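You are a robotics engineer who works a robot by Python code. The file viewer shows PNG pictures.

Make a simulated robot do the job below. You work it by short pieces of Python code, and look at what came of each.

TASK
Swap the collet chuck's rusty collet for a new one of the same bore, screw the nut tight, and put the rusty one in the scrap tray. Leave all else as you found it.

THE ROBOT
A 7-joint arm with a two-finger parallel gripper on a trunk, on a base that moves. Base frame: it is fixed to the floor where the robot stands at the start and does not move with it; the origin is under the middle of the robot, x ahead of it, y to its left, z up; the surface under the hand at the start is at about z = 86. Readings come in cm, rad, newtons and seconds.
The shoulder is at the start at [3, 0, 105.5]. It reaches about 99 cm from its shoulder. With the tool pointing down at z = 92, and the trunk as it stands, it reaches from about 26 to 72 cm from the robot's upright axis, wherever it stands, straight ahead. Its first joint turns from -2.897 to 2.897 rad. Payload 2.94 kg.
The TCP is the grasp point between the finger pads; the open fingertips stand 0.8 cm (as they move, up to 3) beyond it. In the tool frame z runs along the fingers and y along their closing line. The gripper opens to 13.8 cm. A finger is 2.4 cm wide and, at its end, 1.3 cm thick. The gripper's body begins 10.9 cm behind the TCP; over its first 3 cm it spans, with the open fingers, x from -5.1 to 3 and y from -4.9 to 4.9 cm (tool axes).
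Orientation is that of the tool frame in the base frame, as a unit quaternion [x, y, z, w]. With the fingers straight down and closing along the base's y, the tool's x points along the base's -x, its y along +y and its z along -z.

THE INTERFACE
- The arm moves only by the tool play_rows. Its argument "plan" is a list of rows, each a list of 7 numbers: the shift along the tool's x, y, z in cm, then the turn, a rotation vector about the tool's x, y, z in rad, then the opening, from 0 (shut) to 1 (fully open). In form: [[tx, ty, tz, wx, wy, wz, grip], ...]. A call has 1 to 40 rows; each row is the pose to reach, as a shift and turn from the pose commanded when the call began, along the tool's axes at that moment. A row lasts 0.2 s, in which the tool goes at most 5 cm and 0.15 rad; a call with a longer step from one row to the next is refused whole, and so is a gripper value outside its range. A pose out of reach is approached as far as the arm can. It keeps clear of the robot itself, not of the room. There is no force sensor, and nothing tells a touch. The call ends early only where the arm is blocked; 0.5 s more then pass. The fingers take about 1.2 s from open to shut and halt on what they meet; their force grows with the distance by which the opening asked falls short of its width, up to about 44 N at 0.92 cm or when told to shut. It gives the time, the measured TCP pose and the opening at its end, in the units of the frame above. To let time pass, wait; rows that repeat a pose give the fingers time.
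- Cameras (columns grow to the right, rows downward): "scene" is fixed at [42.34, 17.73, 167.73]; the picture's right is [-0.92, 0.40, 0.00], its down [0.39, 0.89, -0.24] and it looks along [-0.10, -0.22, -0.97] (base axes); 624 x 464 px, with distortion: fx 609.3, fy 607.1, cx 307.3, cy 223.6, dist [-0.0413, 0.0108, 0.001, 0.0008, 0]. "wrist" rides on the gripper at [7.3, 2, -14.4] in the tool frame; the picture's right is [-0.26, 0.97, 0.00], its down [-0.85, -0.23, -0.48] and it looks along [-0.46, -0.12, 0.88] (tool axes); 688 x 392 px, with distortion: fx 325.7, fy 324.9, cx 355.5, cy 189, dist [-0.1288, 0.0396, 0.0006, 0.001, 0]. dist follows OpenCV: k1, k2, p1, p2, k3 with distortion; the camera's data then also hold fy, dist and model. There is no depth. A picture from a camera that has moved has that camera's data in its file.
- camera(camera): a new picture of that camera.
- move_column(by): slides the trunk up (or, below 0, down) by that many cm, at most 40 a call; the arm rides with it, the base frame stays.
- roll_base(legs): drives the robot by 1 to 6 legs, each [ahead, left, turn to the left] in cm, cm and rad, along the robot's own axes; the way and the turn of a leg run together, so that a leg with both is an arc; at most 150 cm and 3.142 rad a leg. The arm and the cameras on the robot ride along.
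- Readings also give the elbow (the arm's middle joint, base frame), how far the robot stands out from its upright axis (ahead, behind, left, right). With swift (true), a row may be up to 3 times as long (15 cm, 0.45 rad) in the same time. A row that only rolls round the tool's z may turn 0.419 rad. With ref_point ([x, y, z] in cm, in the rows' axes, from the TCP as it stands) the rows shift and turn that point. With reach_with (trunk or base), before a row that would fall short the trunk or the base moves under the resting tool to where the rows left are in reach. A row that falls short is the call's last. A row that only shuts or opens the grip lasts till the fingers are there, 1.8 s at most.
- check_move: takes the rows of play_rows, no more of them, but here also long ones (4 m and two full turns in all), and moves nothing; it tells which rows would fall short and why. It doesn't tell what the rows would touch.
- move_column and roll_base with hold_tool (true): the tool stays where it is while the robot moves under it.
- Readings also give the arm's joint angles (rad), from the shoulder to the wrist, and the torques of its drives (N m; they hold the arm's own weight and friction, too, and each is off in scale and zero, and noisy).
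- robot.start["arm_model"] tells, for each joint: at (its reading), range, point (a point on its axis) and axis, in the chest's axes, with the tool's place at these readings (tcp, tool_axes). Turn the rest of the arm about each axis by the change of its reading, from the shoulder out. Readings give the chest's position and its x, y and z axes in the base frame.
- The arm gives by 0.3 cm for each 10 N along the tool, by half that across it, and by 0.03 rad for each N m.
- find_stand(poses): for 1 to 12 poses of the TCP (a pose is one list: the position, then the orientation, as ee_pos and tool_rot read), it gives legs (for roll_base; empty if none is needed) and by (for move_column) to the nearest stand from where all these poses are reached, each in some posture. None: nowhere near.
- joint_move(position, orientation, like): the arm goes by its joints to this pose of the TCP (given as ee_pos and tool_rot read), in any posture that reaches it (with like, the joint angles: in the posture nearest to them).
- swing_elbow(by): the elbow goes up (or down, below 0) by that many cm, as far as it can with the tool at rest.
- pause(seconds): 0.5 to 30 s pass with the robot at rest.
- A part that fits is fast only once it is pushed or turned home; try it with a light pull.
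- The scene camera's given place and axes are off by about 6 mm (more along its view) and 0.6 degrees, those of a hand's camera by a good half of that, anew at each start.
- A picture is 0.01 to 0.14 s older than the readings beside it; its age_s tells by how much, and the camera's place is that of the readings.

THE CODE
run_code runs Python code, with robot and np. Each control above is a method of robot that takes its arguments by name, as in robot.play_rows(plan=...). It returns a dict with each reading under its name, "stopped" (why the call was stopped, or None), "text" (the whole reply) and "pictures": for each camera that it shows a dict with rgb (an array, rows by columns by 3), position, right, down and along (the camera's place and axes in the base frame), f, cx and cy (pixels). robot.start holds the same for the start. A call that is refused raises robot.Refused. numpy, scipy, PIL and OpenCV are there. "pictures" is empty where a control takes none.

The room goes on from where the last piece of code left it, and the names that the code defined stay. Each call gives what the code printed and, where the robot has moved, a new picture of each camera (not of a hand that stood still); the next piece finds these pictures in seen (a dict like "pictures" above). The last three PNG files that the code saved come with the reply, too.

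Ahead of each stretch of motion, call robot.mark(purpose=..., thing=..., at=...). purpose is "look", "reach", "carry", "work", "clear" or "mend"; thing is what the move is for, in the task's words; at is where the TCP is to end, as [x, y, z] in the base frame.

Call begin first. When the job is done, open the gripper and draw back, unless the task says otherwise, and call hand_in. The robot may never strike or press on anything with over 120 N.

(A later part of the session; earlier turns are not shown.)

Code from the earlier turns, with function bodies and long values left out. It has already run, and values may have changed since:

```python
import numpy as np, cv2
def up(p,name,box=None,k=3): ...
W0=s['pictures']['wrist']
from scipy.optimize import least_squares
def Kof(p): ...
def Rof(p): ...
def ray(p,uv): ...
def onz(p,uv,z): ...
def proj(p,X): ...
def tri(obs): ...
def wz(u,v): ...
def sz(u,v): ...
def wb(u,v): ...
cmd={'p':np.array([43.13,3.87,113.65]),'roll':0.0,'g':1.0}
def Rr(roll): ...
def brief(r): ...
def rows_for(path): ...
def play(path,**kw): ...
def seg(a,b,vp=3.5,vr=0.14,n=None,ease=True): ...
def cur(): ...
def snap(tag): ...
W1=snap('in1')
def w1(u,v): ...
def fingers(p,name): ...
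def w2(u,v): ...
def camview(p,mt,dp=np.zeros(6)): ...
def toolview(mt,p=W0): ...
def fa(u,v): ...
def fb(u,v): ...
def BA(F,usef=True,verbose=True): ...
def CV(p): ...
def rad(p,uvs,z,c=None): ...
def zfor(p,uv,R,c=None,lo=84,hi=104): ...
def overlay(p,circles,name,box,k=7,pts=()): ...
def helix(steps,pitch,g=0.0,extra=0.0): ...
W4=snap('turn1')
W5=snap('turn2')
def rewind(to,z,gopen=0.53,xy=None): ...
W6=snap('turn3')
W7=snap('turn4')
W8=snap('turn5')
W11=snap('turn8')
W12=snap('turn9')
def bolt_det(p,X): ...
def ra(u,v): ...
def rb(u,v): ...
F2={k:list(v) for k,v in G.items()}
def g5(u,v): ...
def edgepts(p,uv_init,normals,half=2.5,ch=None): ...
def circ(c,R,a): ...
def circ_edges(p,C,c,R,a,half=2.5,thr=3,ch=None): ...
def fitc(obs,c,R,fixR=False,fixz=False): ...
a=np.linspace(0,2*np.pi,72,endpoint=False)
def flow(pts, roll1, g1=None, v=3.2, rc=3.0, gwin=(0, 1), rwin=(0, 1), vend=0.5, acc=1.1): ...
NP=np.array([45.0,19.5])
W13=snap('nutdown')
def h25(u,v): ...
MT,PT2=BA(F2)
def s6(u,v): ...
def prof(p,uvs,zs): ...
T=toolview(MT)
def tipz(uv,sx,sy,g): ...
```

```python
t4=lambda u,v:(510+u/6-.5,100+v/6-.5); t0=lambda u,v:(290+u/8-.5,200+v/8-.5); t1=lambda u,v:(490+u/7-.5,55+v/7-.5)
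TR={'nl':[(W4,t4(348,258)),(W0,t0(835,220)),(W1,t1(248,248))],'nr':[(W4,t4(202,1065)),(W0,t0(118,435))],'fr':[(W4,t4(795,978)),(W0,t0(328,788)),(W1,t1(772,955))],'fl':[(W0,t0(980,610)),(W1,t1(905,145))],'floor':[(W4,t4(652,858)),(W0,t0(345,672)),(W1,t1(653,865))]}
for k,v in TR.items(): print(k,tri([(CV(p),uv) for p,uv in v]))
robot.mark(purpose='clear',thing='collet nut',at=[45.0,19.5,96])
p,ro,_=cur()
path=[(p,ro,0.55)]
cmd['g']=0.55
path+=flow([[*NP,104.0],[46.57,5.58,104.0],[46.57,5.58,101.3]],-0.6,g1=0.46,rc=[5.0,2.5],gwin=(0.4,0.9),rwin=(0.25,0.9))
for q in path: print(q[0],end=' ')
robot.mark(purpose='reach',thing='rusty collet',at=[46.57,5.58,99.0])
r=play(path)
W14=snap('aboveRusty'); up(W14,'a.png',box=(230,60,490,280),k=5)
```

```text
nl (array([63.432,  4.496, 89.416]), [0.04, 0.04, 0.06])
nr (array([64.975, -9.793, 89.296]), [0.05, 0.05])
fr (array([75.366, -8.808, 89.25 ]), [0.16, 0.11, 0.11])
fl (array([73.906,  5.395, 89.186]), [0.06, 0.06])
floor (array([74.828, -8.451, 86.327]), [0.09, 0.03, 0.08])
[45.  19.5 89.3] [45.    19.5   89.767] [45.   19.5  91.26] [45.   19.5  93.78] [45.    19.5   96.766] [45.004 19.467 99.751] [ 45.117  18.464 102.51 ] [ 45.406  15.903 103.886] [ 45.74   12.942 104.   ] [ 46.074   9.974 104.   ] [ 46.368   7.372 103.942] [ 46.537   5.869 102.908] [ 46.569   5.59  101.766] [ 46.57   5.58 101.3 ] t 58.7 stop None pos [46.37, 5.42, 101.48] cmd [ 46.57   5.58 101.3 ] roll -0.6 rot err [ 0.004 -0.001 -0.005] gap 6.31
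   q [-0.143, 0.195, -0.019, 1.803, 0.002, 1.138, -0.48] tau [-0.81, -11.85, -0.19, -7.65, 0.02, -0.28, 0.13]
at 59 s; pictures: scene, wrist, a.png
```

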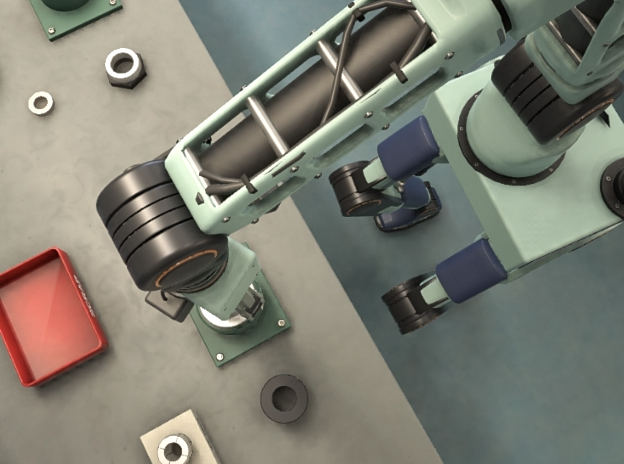

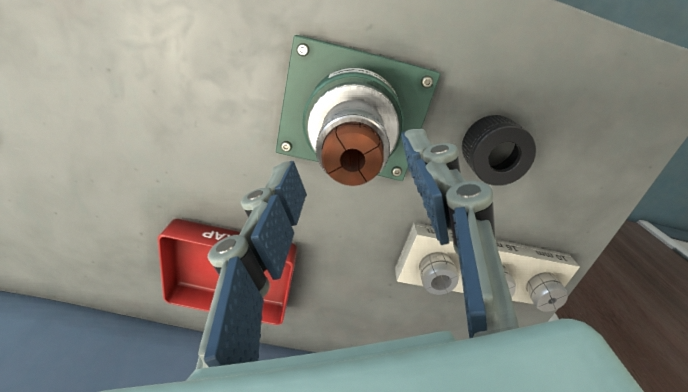

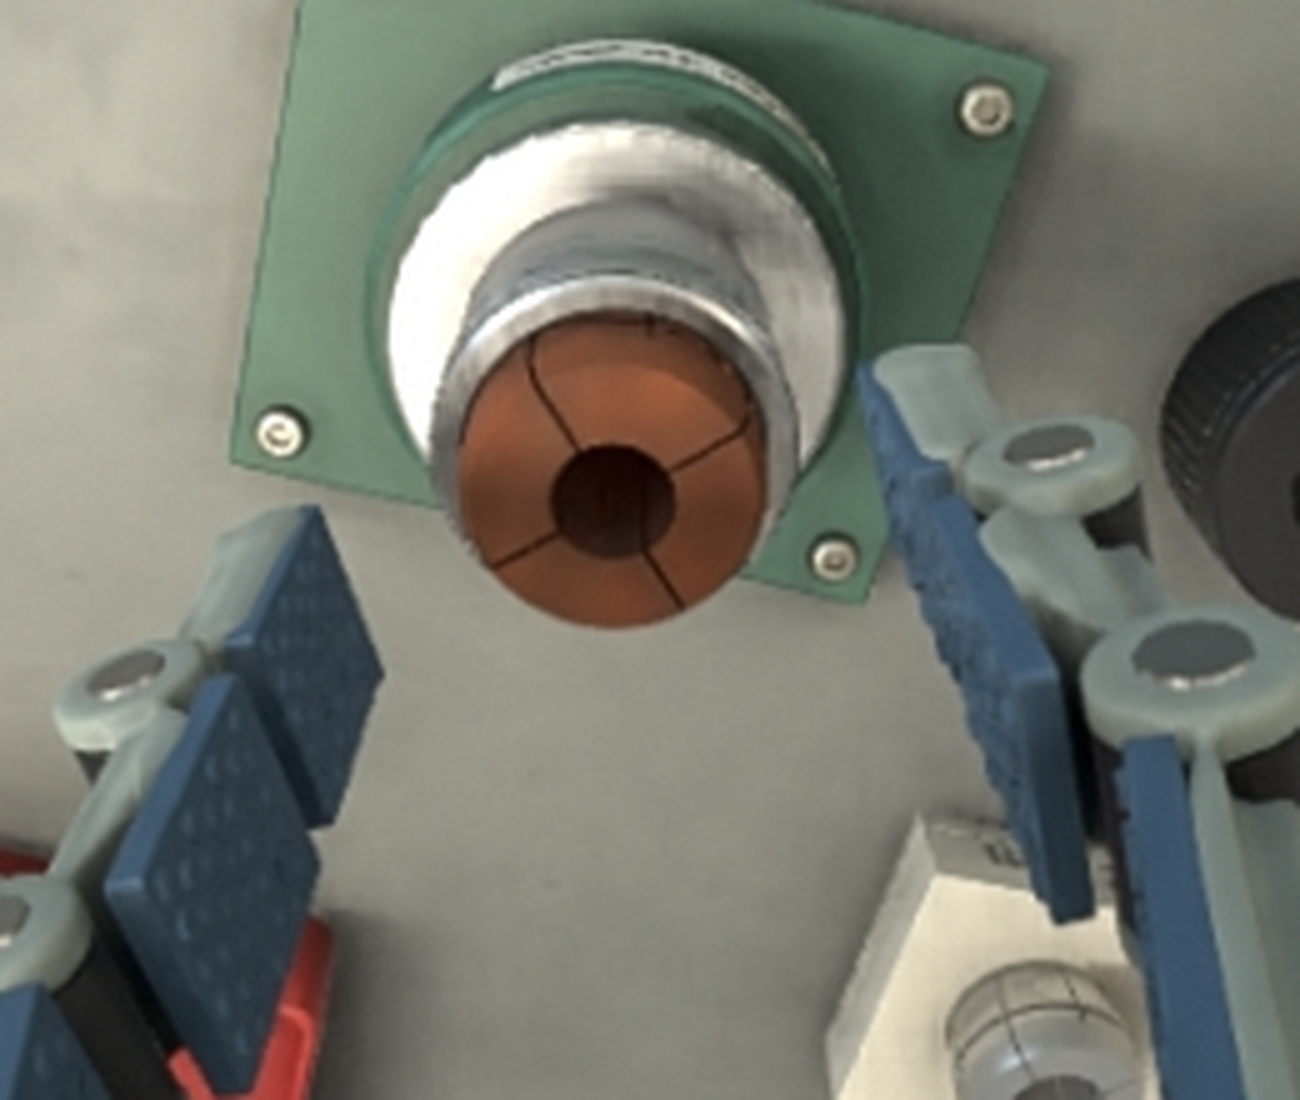

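```python
def locate(p,verbose=True):
    # refine the view's pose on the chuck's bolts
    ob=[(PT2[k],bolt_det(p,PT2[k])) for k in('b_fr','b_fl','b_nl','b_nr')]; ob=[(X,d[0]) for X,d in ob if d]
    def res(dp):
        C=camview(p,MT,dp); return np.r_[np.concatenate([(proj(C,X)[0]-uv)/0.35 for X,uv in ob]),dp[:3]/0.05,dp[3:]/0.002]
    o=least_squares(res,np.zeros(6)); p['dp']=o.x
    if verbose: print('bolts',len(ob),'dp',o.x,'cost',round(o.cost,2))
locate(W14)
e=circ_edges(W14,CV(W14),[46.57,5.576,97.34],0.786,a,half=2,ch=0); print(fitc([(CV(W14),e)],np.array([46.57,5.576,97.34]),0.786,fixz=True))
tg=np.array([46.65,5.65,98.9])
r=play([(tg+[0,0,z],-0.6,0.44) for z in (1.7,0.8,0.2,0.0)]+[(tg,-0.6,0.44),(tg,-0.6,0.0)])
W15=snap('gripRusty'); locate(W15); up(W15,'a.png',box=(230,60,490,280),k=5)
```

```text
bolts 3 dp [ 0.026  0.087  0.002  0.002 -0.     0.001] cost 2.81
(array([46.598,  5.602, 97.34 ,  0.786]), 0.004515709151729719)
t 60.8 stop None pos [46.63, 5.72, 98.91] cmd [46.65  5.65 98.9 ] roll -0.6 rot err [ 0.003 -0.003 -0.005] gap 3.84
   q [-0.145, 0.227, -0.016, 1.836, 0.003, 1.075, -0.476] tau [-0.9, -11.62, -0.02, -7.77, 0.07, -0.02, 0.11]
bolts 2 dp [ 0.028  0.007  0.021 -0.    -0.001  0.001] cost 0.99
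at 61 s; pictures: scene, wrist, a.png
```

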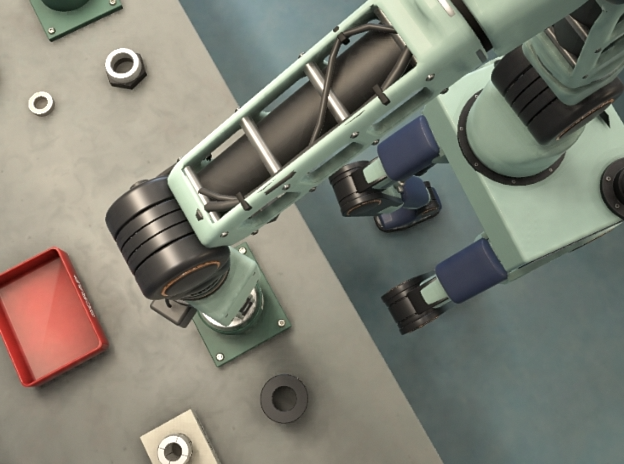

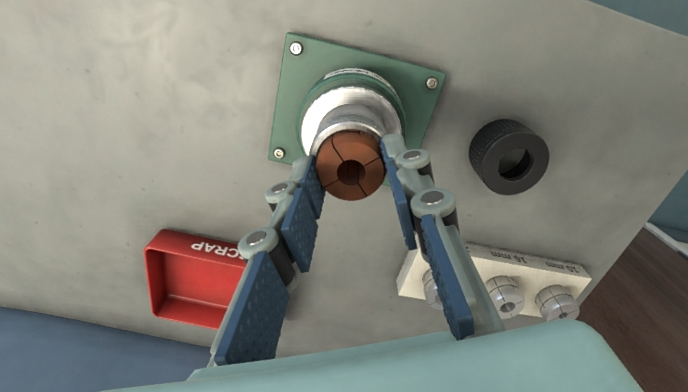

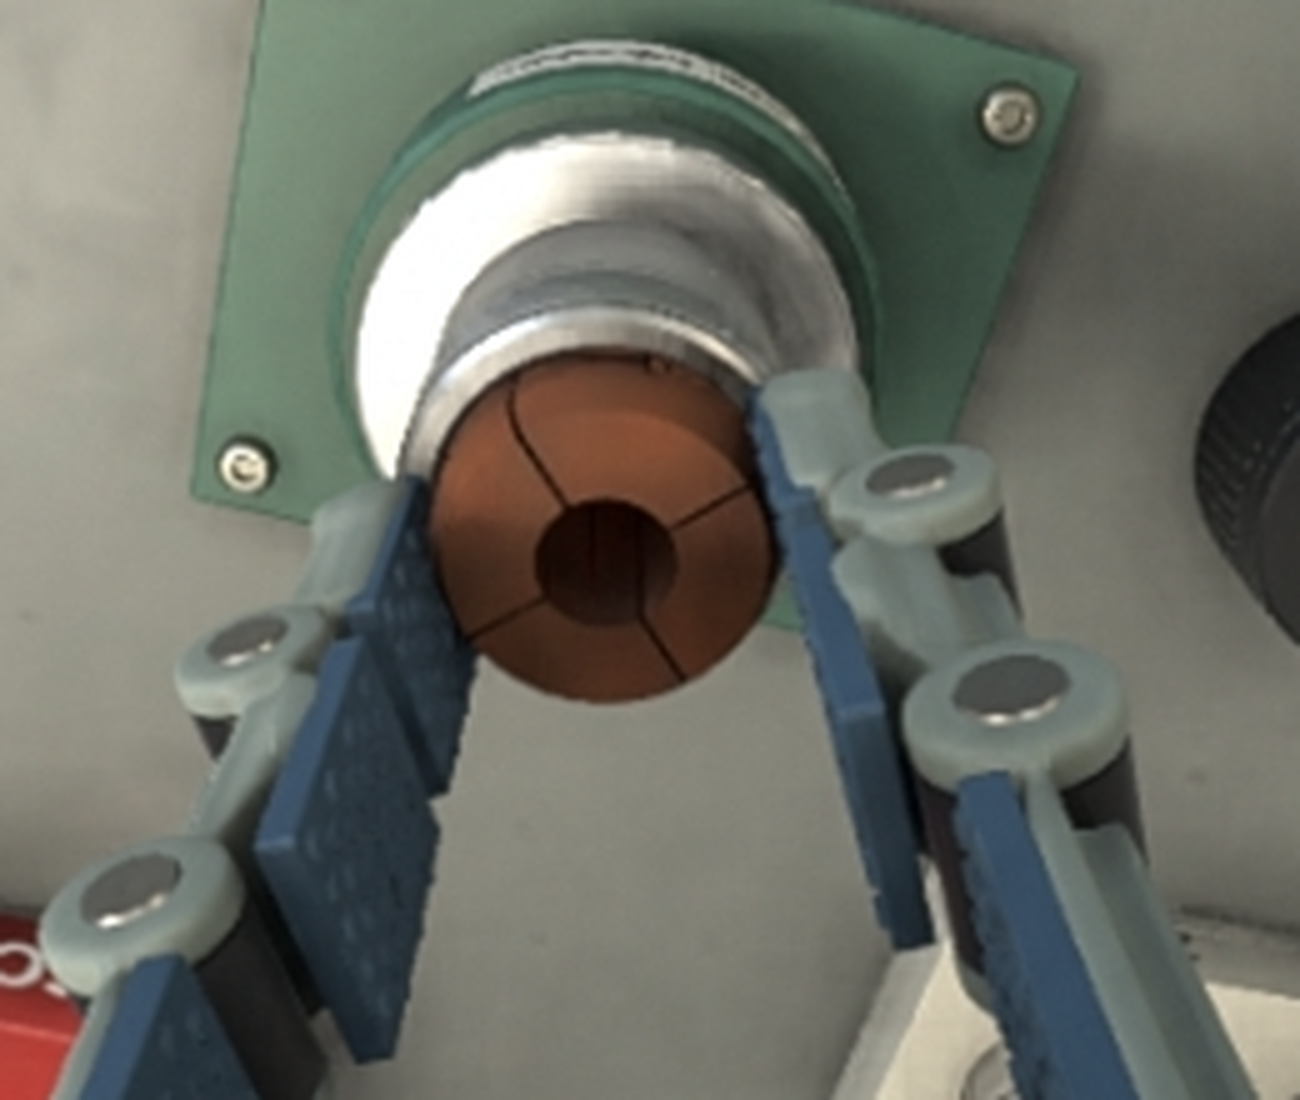

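```python
T=toolview(MT)
e=circ_edges(W15,T,[0,0,1.55],0.786,a,half=3,ch=0); CIN=fitc([(T,e)],np.array([0,0,1.55]),0.786,fixR=True); print('collet in tool',CIN)
TP=np.array([68.6,-1.8])
print(robot.check_move(plan=rows_for([([*TP,101],-1.1,0),([*TP,92.3],-1.1,0),([*TP,99],-1.1,0),([58.5,26.9,99],-1.68,0),([58.5,26.9,92.5],-1.68,0)]))['text'])
robot.mark(purpose='carry',thing='rusty collet',at=[68.6,-1.8,92.5])
r=play([(np.array([46.6,5.6,z]),-0.6,0.0) for z in (99.15,99.6,100.4,101.6)])
W16=snap('liftRusty')
e=circ_edges(W16,T,CIN[0][:3],0.786,a,half=3,ch=0); c2=fitc([(T,e)],CIN[0][:3],0.786,fixR=True); print(c2,len(e))
if abs(r['finger_gap']-3.84)<0.2 and r['ee_pos'][2]>101.2 and len(e)>30 and np.linalg.norm(c2[0][:2]-CIN[0][:2])<0.15:
    path=flow([[46.6,5.6,105.8],[56,2.4,105.0],[*TP,100.0],[*TP,93.6]],-1.1,rc=[2.0,5,3.5],rwin=(0.25,0.9),vend=0.8)
    for q in path: print(q[0],end=' ')
    r=play(path)
    W17=snap('overTray'); up(W17,'a.png',k=2.5)
```

```text
collet in tool (array([0.139, 0.021, 1.582, 0.786]), 0.0049215875807537834)
every row is in reach
t 62.0 stop None pos [46.52, 5.72, 101.79] cmd [ 46.6   5.6 101.6] roll -0.6 rot err [ 0.005 -0.003 -0.005] gap 3.84
   q [-0.143, 0.197, -0.016, 1.791, 0.002, 1.148, -0.476] tau [-0.64, -12.15, -0.17, -8.39, 0.06, -0.17, 0.01]
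(array([0.138, 0.013, 1.631, 0.786]), 0.004838404663996931) 72
[ 46.6     5.6   102.336] [ 46.611   5.596 104.084] [ 48.365   4.999 105.645] [ 51.143   4.053 105.413] [ 53.911   3.114 105.069] [ 56.644   2.191 104.483] [ 59.322   1.293 103.657] [ 61.943   0.419 102.642] [ 64.557  -0.452 101.604] [ 67.049  -1.283 100.311] [68.451 -1.75  97.922] [68.6  -1.8  95.78] [68.6   -1.8   94.336] [68.6 -1.8 93.6] t 65.2 stop None pos [68.6, -1.67, 93.56] cmd [68.6 -1.8 93.6] roll -1.1 rot err [ 0.003 -0.001 -0.003] gap 3.84
   q [0.045, 0.915, 0.045, 0.862, -0.037, 1.365, -1.114] tau [-0.8, -22.96, 0.44, -9.63, 0.11, -0.02, 0.11]
at 65 s; pictures: scene, wrist, a.png
```

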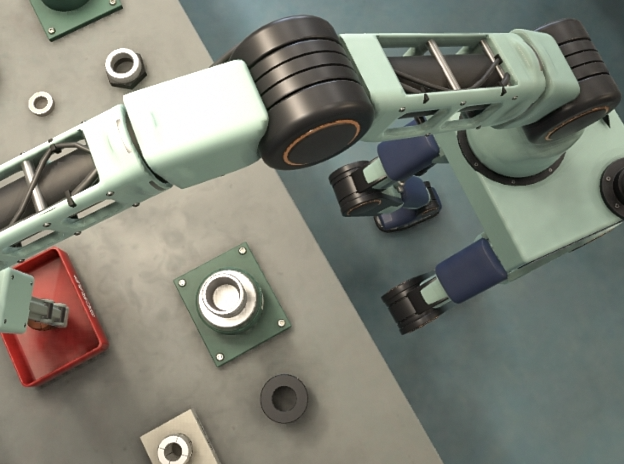

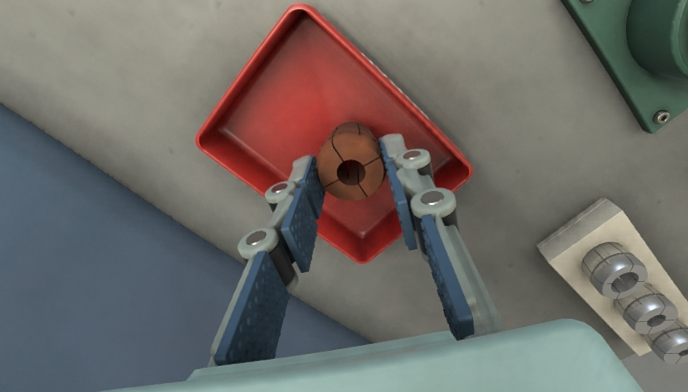

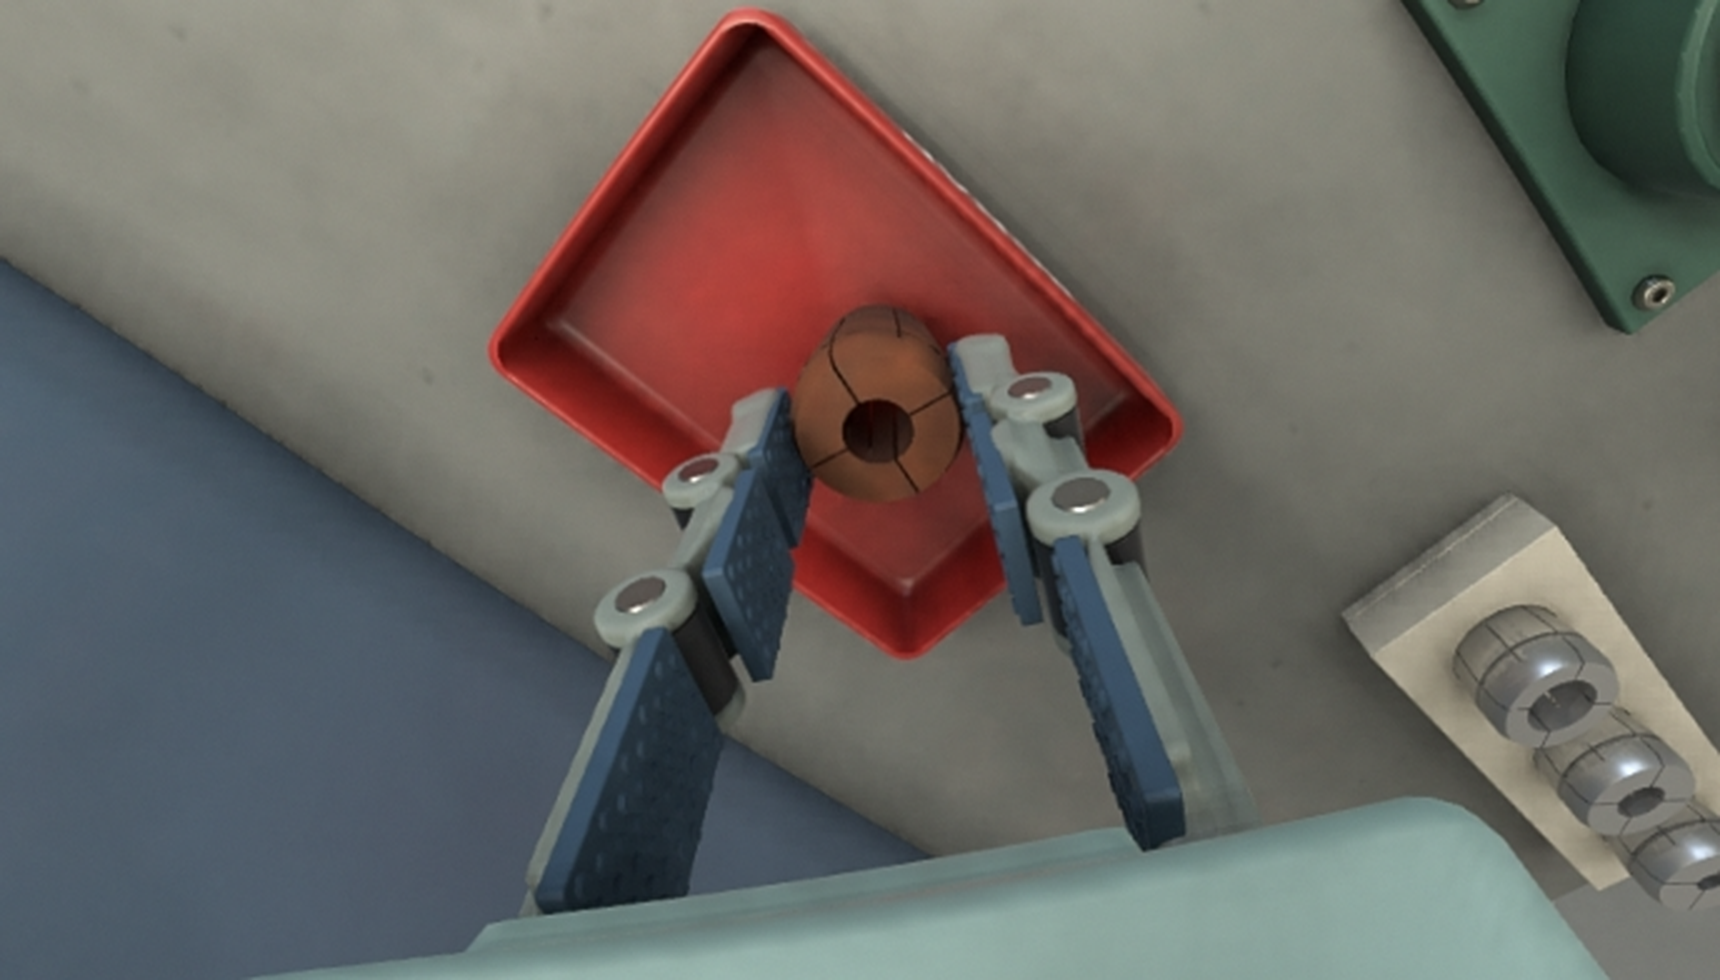

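```python
up(seen['scene'],'a.png',box=(180,255,280,345),k=10)
up(W17,'b.png',box=(300,105,400,215),k=9)
d=ray(T,h25(880,305))[0]; o=T['position']
for z in (5,5.5,6,6.2,6.5,7): print(z,np.linalg.norm((o+d*(z-o[2])/d[2])[:2]-[0.138,0.015]))
```

```text
5 1.8805776987487346
5.5 1.7314421204423034
6 1.582322016416507
6.2 1.522679325995394
6.5 1.433222216760215
7 1.2841497939795585
at 65 s; pictures: a.png, b.png
```

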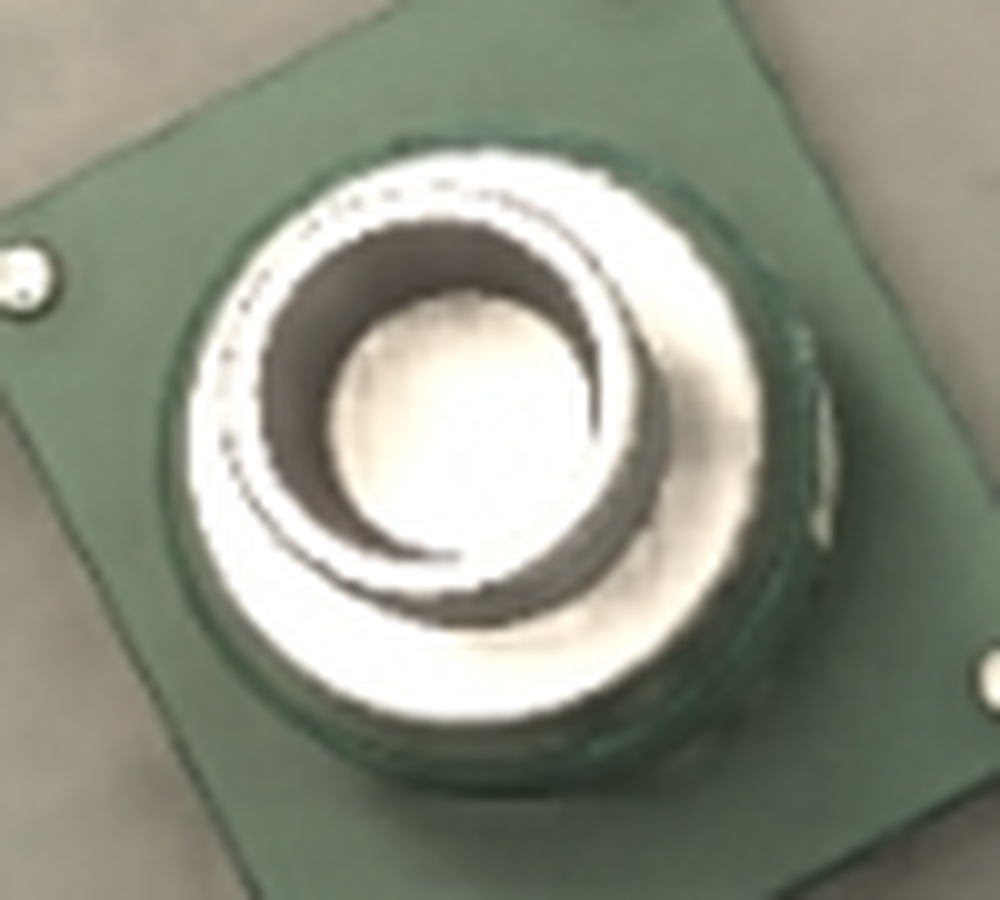

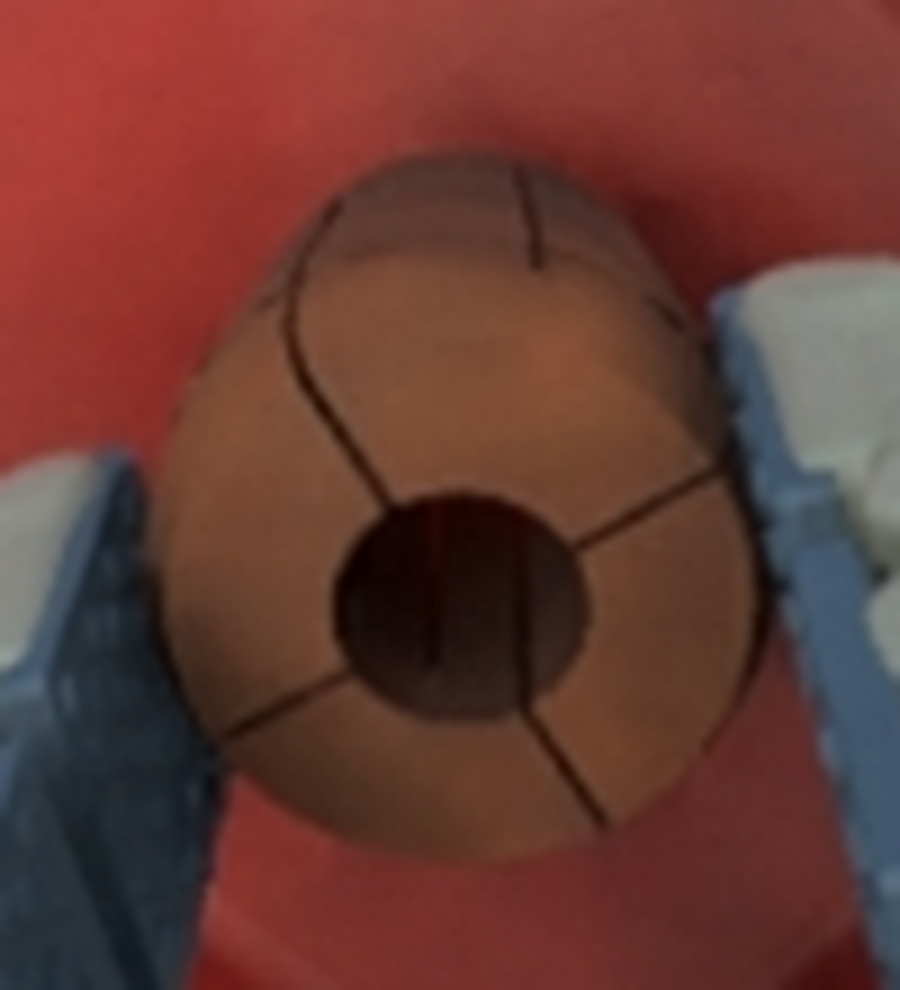

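```python
r=play([(np.array([*TP,z]),-1.1,0.0) for z in (93.1,92.7,92.45,92.35)])
robot.mark(purpose='clear',thing='rusty collet',at=[68.6,-1.8,97])
p,ro,_=cur()
path=[(p,ro,0.44)]; cmd['g']=0.44
K16=np.array([58.48,26.85])
path+=flow([[*TP,99.0],[*K16,99.0],[*K16,95.4]],-1.68,rc=[3.5,3.0],rwin=(0.2,0.9),v=3.6)
for q in path: print(q[0],end=' ')
robot.mark(purpose='reach',thing='new 16 mm collet',at=[58.48,26.85,92.65])
r=play(path)
W18=snap('aboveNew'); up(W18,'a.png',box=(230,40,490,280),k=5)
```

```text
t 66.3 stop None pos [68.59, -1.82, 92.52] cmd [68.6  -1.8  92.35] roll -1.1 rot err [ 0.001 -0.002 -0.003] gap 3.84
   q [0.049, 0.92, 0.045, 0.887, -0.038, 1.335, -1.114] tau [-0.59, -23.0, 0.53, -8.59, -0.03, -0.18, 0.1]
[68.6  -1.8  92.35] [68.6   -1.8   92.825] [68.6   -1.8   94.344] [68.541 -1.632 96.893] [67.717  0.701 98.938] [66.579  3.922 99.   ] [65.44   7.146 99.   ] [64.301 10.37  99.   ] [63.162 13.594 99.   ] [62.024 16.818 99.   ] [60.885 20.042 99.   ] [59.752 23.248 99.   ] [58.885 25.704 98.602] [58.52  26.736 97.072] [58.48  26.85  95.875] [58.48 26.85 95.4 ] t 70.4 stop None pos [58.41, 26.95, 95.26] cmd [58.48 26.85 95.4 ] roll -1.68 rot err [-0.     0.003  0.002] gap 6.07
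   q [-0.365, 0.761, 0.166, 1.108, -0.122, 1.283, -1.157] tau [-0.42, -19.71, 1.4, -7.85, 0.16, -0.19, 0.01]
at 70 s; pictures: scene, wrist, a.png
```

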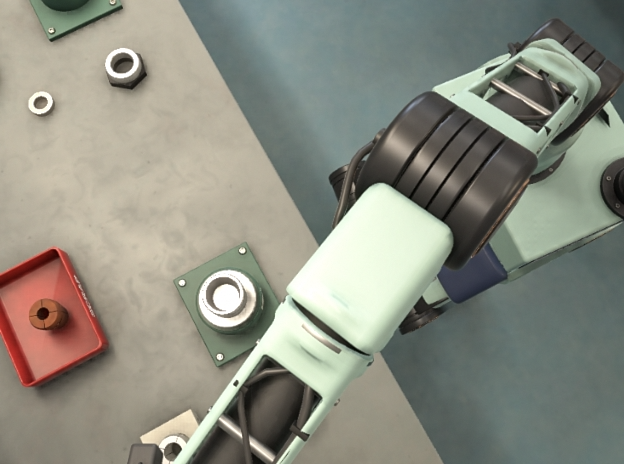

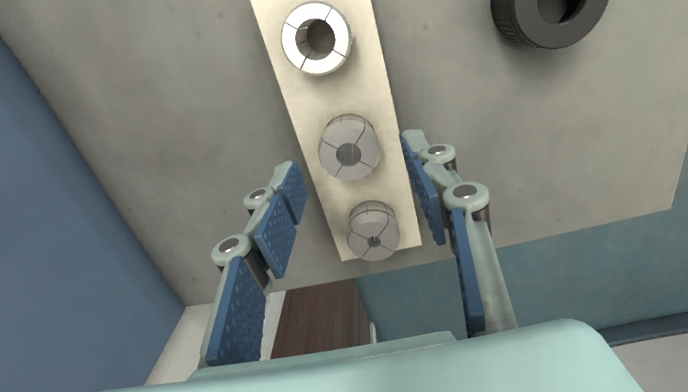

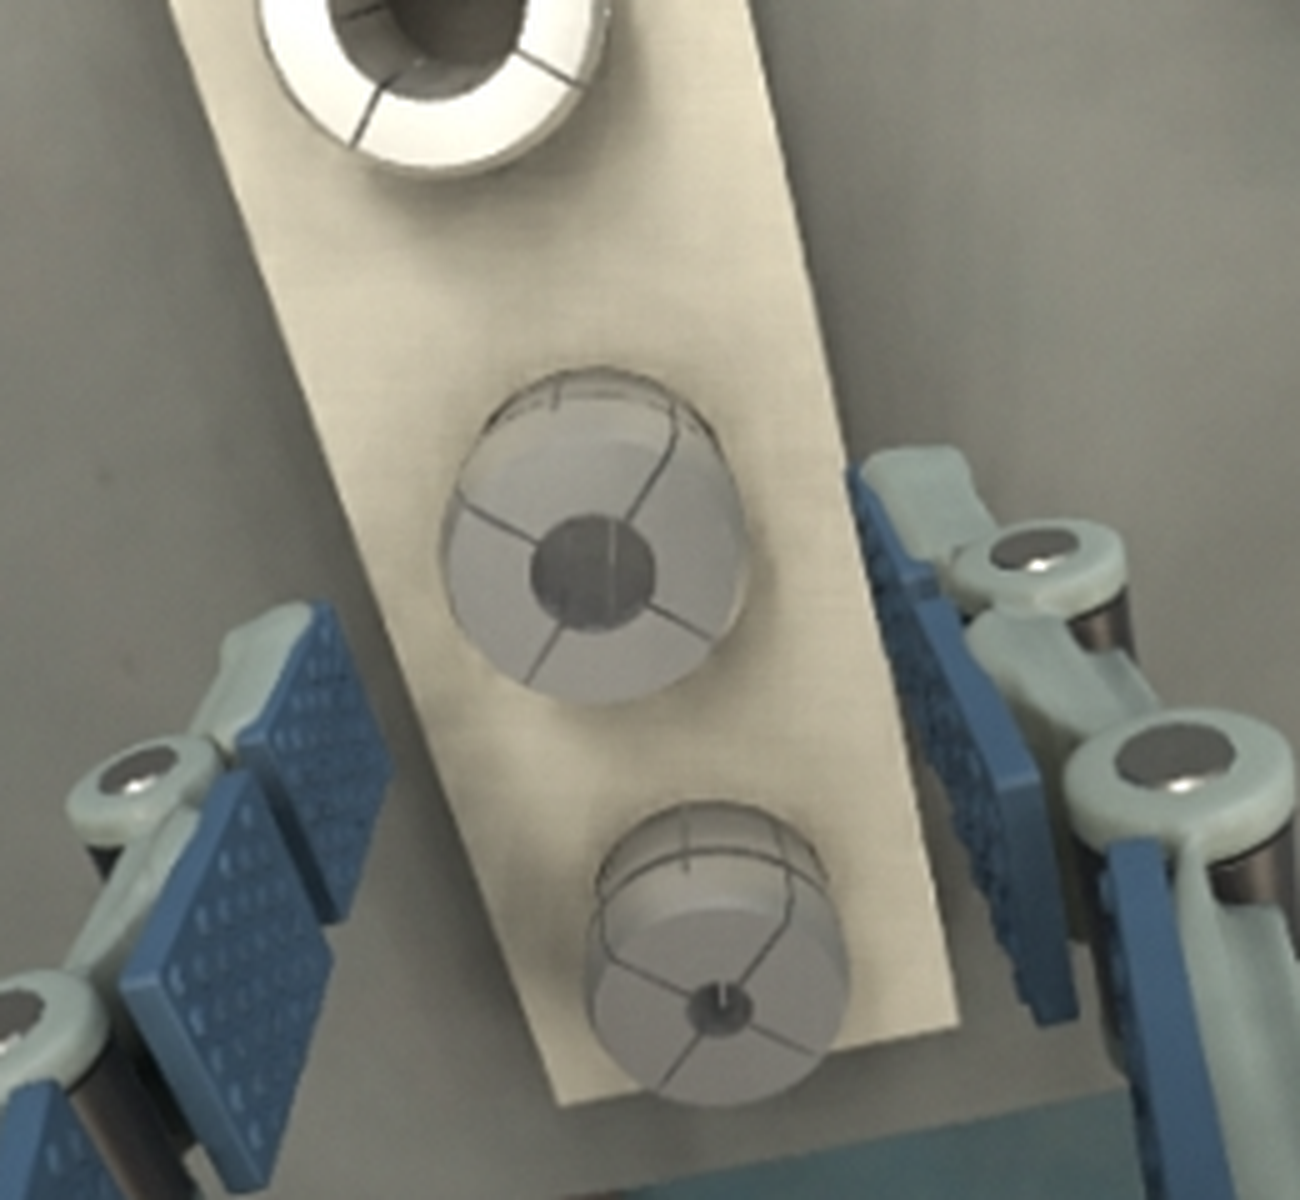

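```python
C18=CV(W18)
c0=onz(C18,(230+593/5-.5,40+573/5-.5),91.07); print(c0)
e18=circ_edges(W18,C18,c0,0.786,a,half=2)
print('fixed R',fitc([(C18,e18)],c0,0.786,fixR=True),'fixed z',fitc([(C18,e18)],c0,0.786,fixz=True))
obs=[(CV(p),circ_edges(p,CV(p),PT2['k16'],0.79,a,half=2.5)) for p in (W5,W6,W7,W8,W11,W12)]+[(C18,e18)]*3
print('all',fitc(obs,c0,0.79))
print('in tool',fitc([(T,e18)],np.array([0,0,4.2]),0.786,fixR=True))
```

```text
[58.596 26.734 91.07 ]
fixed R (array([58.59 , 26.723, 91.152,  0.786]), 0.0036919026633203123) fixed z (array([58.597, 26.756, 91.07 ,  0.789]), 0.003767296344781512)
all (array([58.5  , 26.795, 91.1  ,  0.789]), 0.0458110649067181)
in tool (array([ 0.237, -0.153,  4.098,  0.786]), 0.0036920882449629766)
at 70 s; pictures: none, as the robot has not moved
```

```python
tg=np.array([58.62,26.70,92.68])
r=play([(tg+[0,0,z],-1.68,0.42) for z in (2.0,1.0,0.3,0.0)]+[(tg,-1.68,0.42),(tg,-1.68,0.0)])
W19=snap('gripNew'); up(W19,'a.png',box=(230,60,490,280),k=5)
e=circ_edges(W19,T,[0,0,1.55],0.786,a,half=3); CIN=fitc([(T,e)],np.array([0,0,1.55]),0.786,fixR=True); print('collet in tool',CIN,len(e))
```

```text
t 72.2 stop None pos [58.56, 26.87, 92.85] cmd [58.62 26.7  92.68] roll -1.68 rot err [-0.     0.003  0.002] gap 3.8
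   q [-0.36, 0.78, 0.166, 1.147, -0.127, 1.225, -1.155] tau [-0.77, -19.72, 0.64, -7.85, 0.02, -0.1, 0.12]
collet in tool (array([0.105, 0.027, 1.633, 0.786]), 0.0046045028988909165) 72
at 72 s; pictures: scene, wrist, a.png
```

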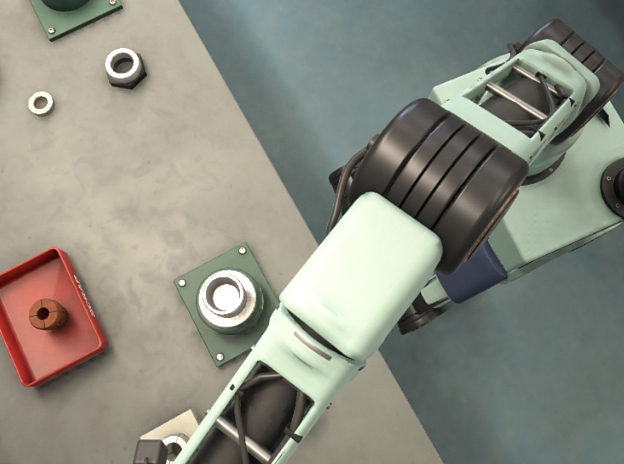

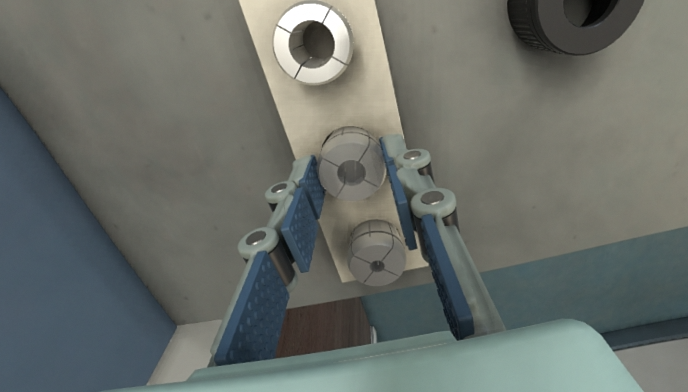

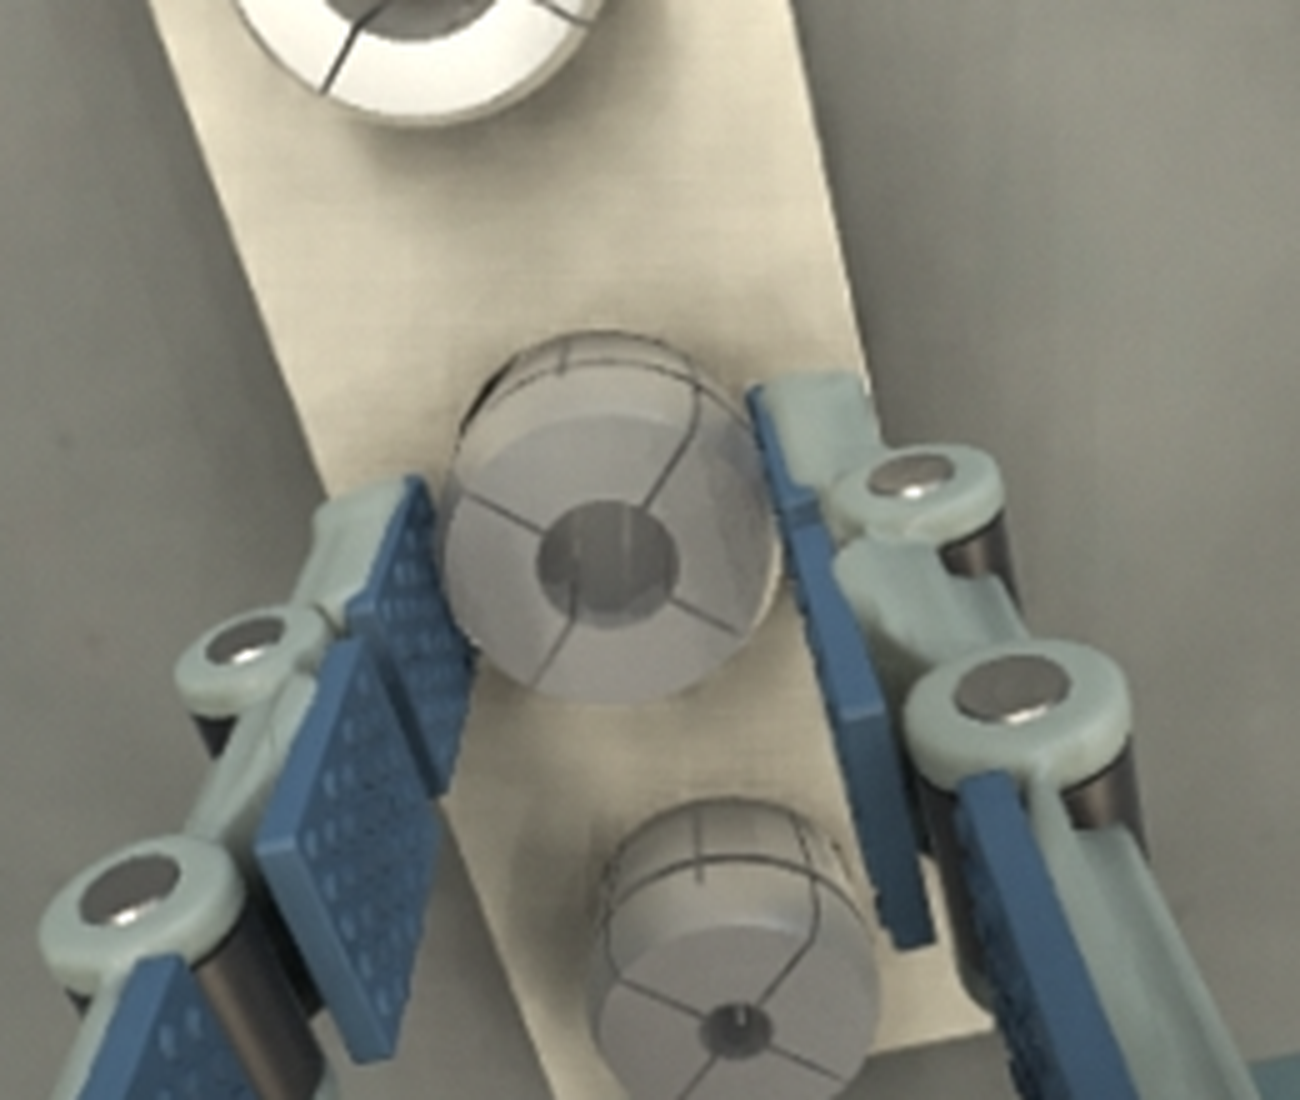

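```python
AX=np.array([46.575,5.58])
off=Rr(-1.68).apply([CIN[0][0],CIN[0][1],0])[:2]; IP=AX-off; print(IP)
robot.mark(purpose='carry',thing='new 16 mm collet',at=[float(IP[0]),float(IP[1]),98.95])
path=flow([[58.58,26.78,102.5],[*IP,106.0],[*IP,102.9]],-1.68,rc=[4.0,2.5],vend=0.35,acc=0.9)
for q in path: print(q[0],end=' ')
r=play(path)
W20=snap('overSocket'); locate(W20); up(W20,'a.png',box=(230,40,490,260),k=5)
e=circ_edges(W20,T,CIN[0][:3],0.786,a,half=3); c2=fitc([(T,e)],CIN[0][:3],0.786,fixR=True); print('collet in tool',c2,len(e))
print('collet in world',fitc([(CV(W20),e)],np.array([*AX,101.3]),0.786,fixR=True))
```

```text
[46.59   5.687]
[58.619 26.703 93.009] [58.614 26.712 94.186] [58.606 26.729 96.209] [58.583 26.732 99.078] [ 58.015  25.773 101.806] [ 56.683  23.443 103.049] [ 55.211  20.852 103.484] [ 53.738  18.261 103.914] [ 52.265  15.67  104.343] [ 50.792  13.079 104.773] [ 49.319  10.488 105.203] [ 47.998   8.164 105.589] [ 46.983   6.378 105.415] [ 46.615   5.73  104.149] [ 46.59    5.687 103.229] [ 46.59    5.687 102.9  ] t 75.8 stop None pos [46.42, 5.68, 102.99] cmd [ 46.59   5.69 102.9 ] roll -1.68 rot err [-0.     0.003  0.002] gap 3.8
   q [-0.021, 0.19, 0.127, 1.768, -0.03, 1.185, -1.52] tau [-0.7, -12.24, 0.0, -9.05, 0.03, -0.11, 0.11]
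bolts 2 dp [ 0.028  0.047  0.006  0.001 -0.001  0.001] cost 1.08
collet in tool (array([0.09 , 0.021, 1.678, 0.786]), 0.0041750107799596314) 72
collet in world (array([ 46.439,   5.635, 101.313,   0.786]), 0.003930055454205605)
at 76 s; pictures: scene, wrist, a.png
```

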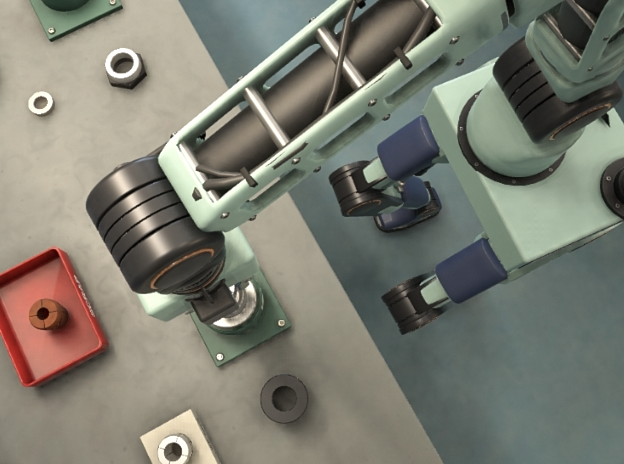

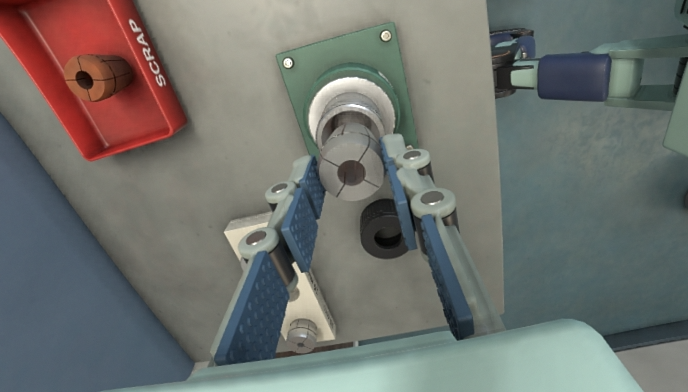

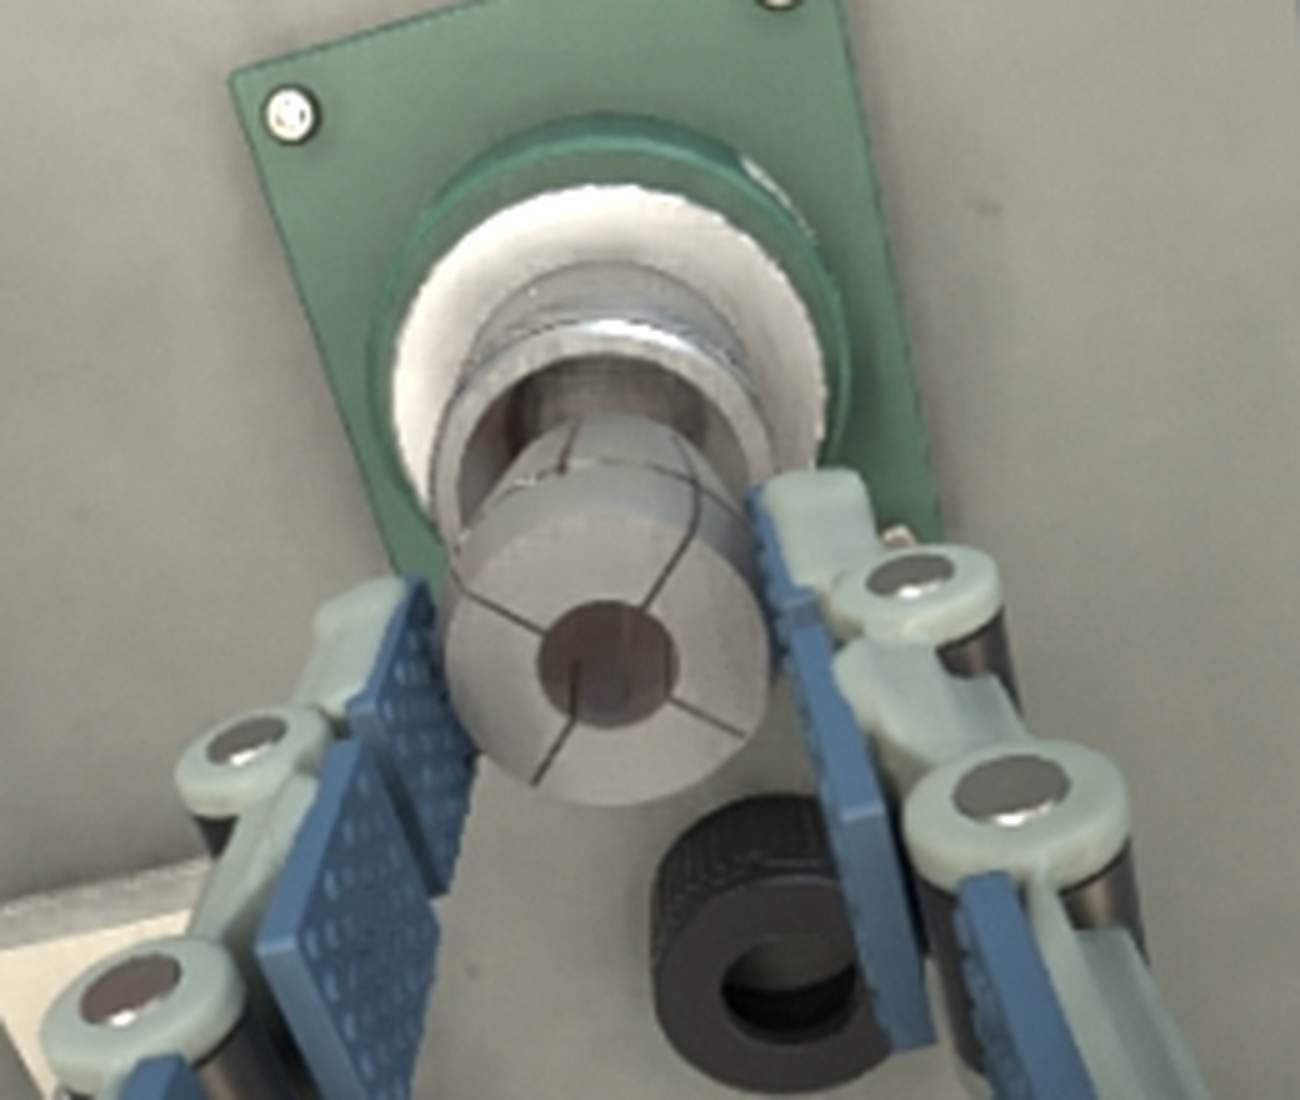

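```python
IP=IP+[0.08,-0.04]
r=play([(np.array([*IP,z]),-1.68,0.0) for z in (102.5,101.8,101.0,100.2,99.6,99.2,98.95,98.75)])
W21=snap('seated'); locate(W21); up(W21,'a.png',box=(230,40,490,260),k=5)
e=circ_edges(W21,T,CIN[0][:3],0.786,a,half=3); c2=fitc([(T,e)],CIN[0][:3],0.786,fixR=True); print('collet in tool',c2,len(e))
print('collet in world',fitc([(CV(W21),e)],np.array([*AX,97.3]),0.786,fixR=True))
```

```text
t 77.5 stop None pos [46.62, 5.69, 99.24] cmd [46.67  5.65 98.75] roll -1.68 rot err [-0.     0.003  0.002] gap 3.8
   q [-0.021, 0.23, 0.127, 1.833, -0.037, 1.08, -1.515] tau [-0.76, -11.43, 0.69, -6.6, 0.27, -0.55, 0.01]
bolts 2 dp [-0.004 -0.024 -0.018 -0.     0.     0.   ] cost 0.65
collet in tool (array([0.086, 0.022, 1.686, 0.786]), 0.003582689981608933) 72
collet in world (array([46.605,  5.578, 97.525,  0.786]), 0.0037678440226051046)
at 78 s; pictures: scene, wrist, a.png
```

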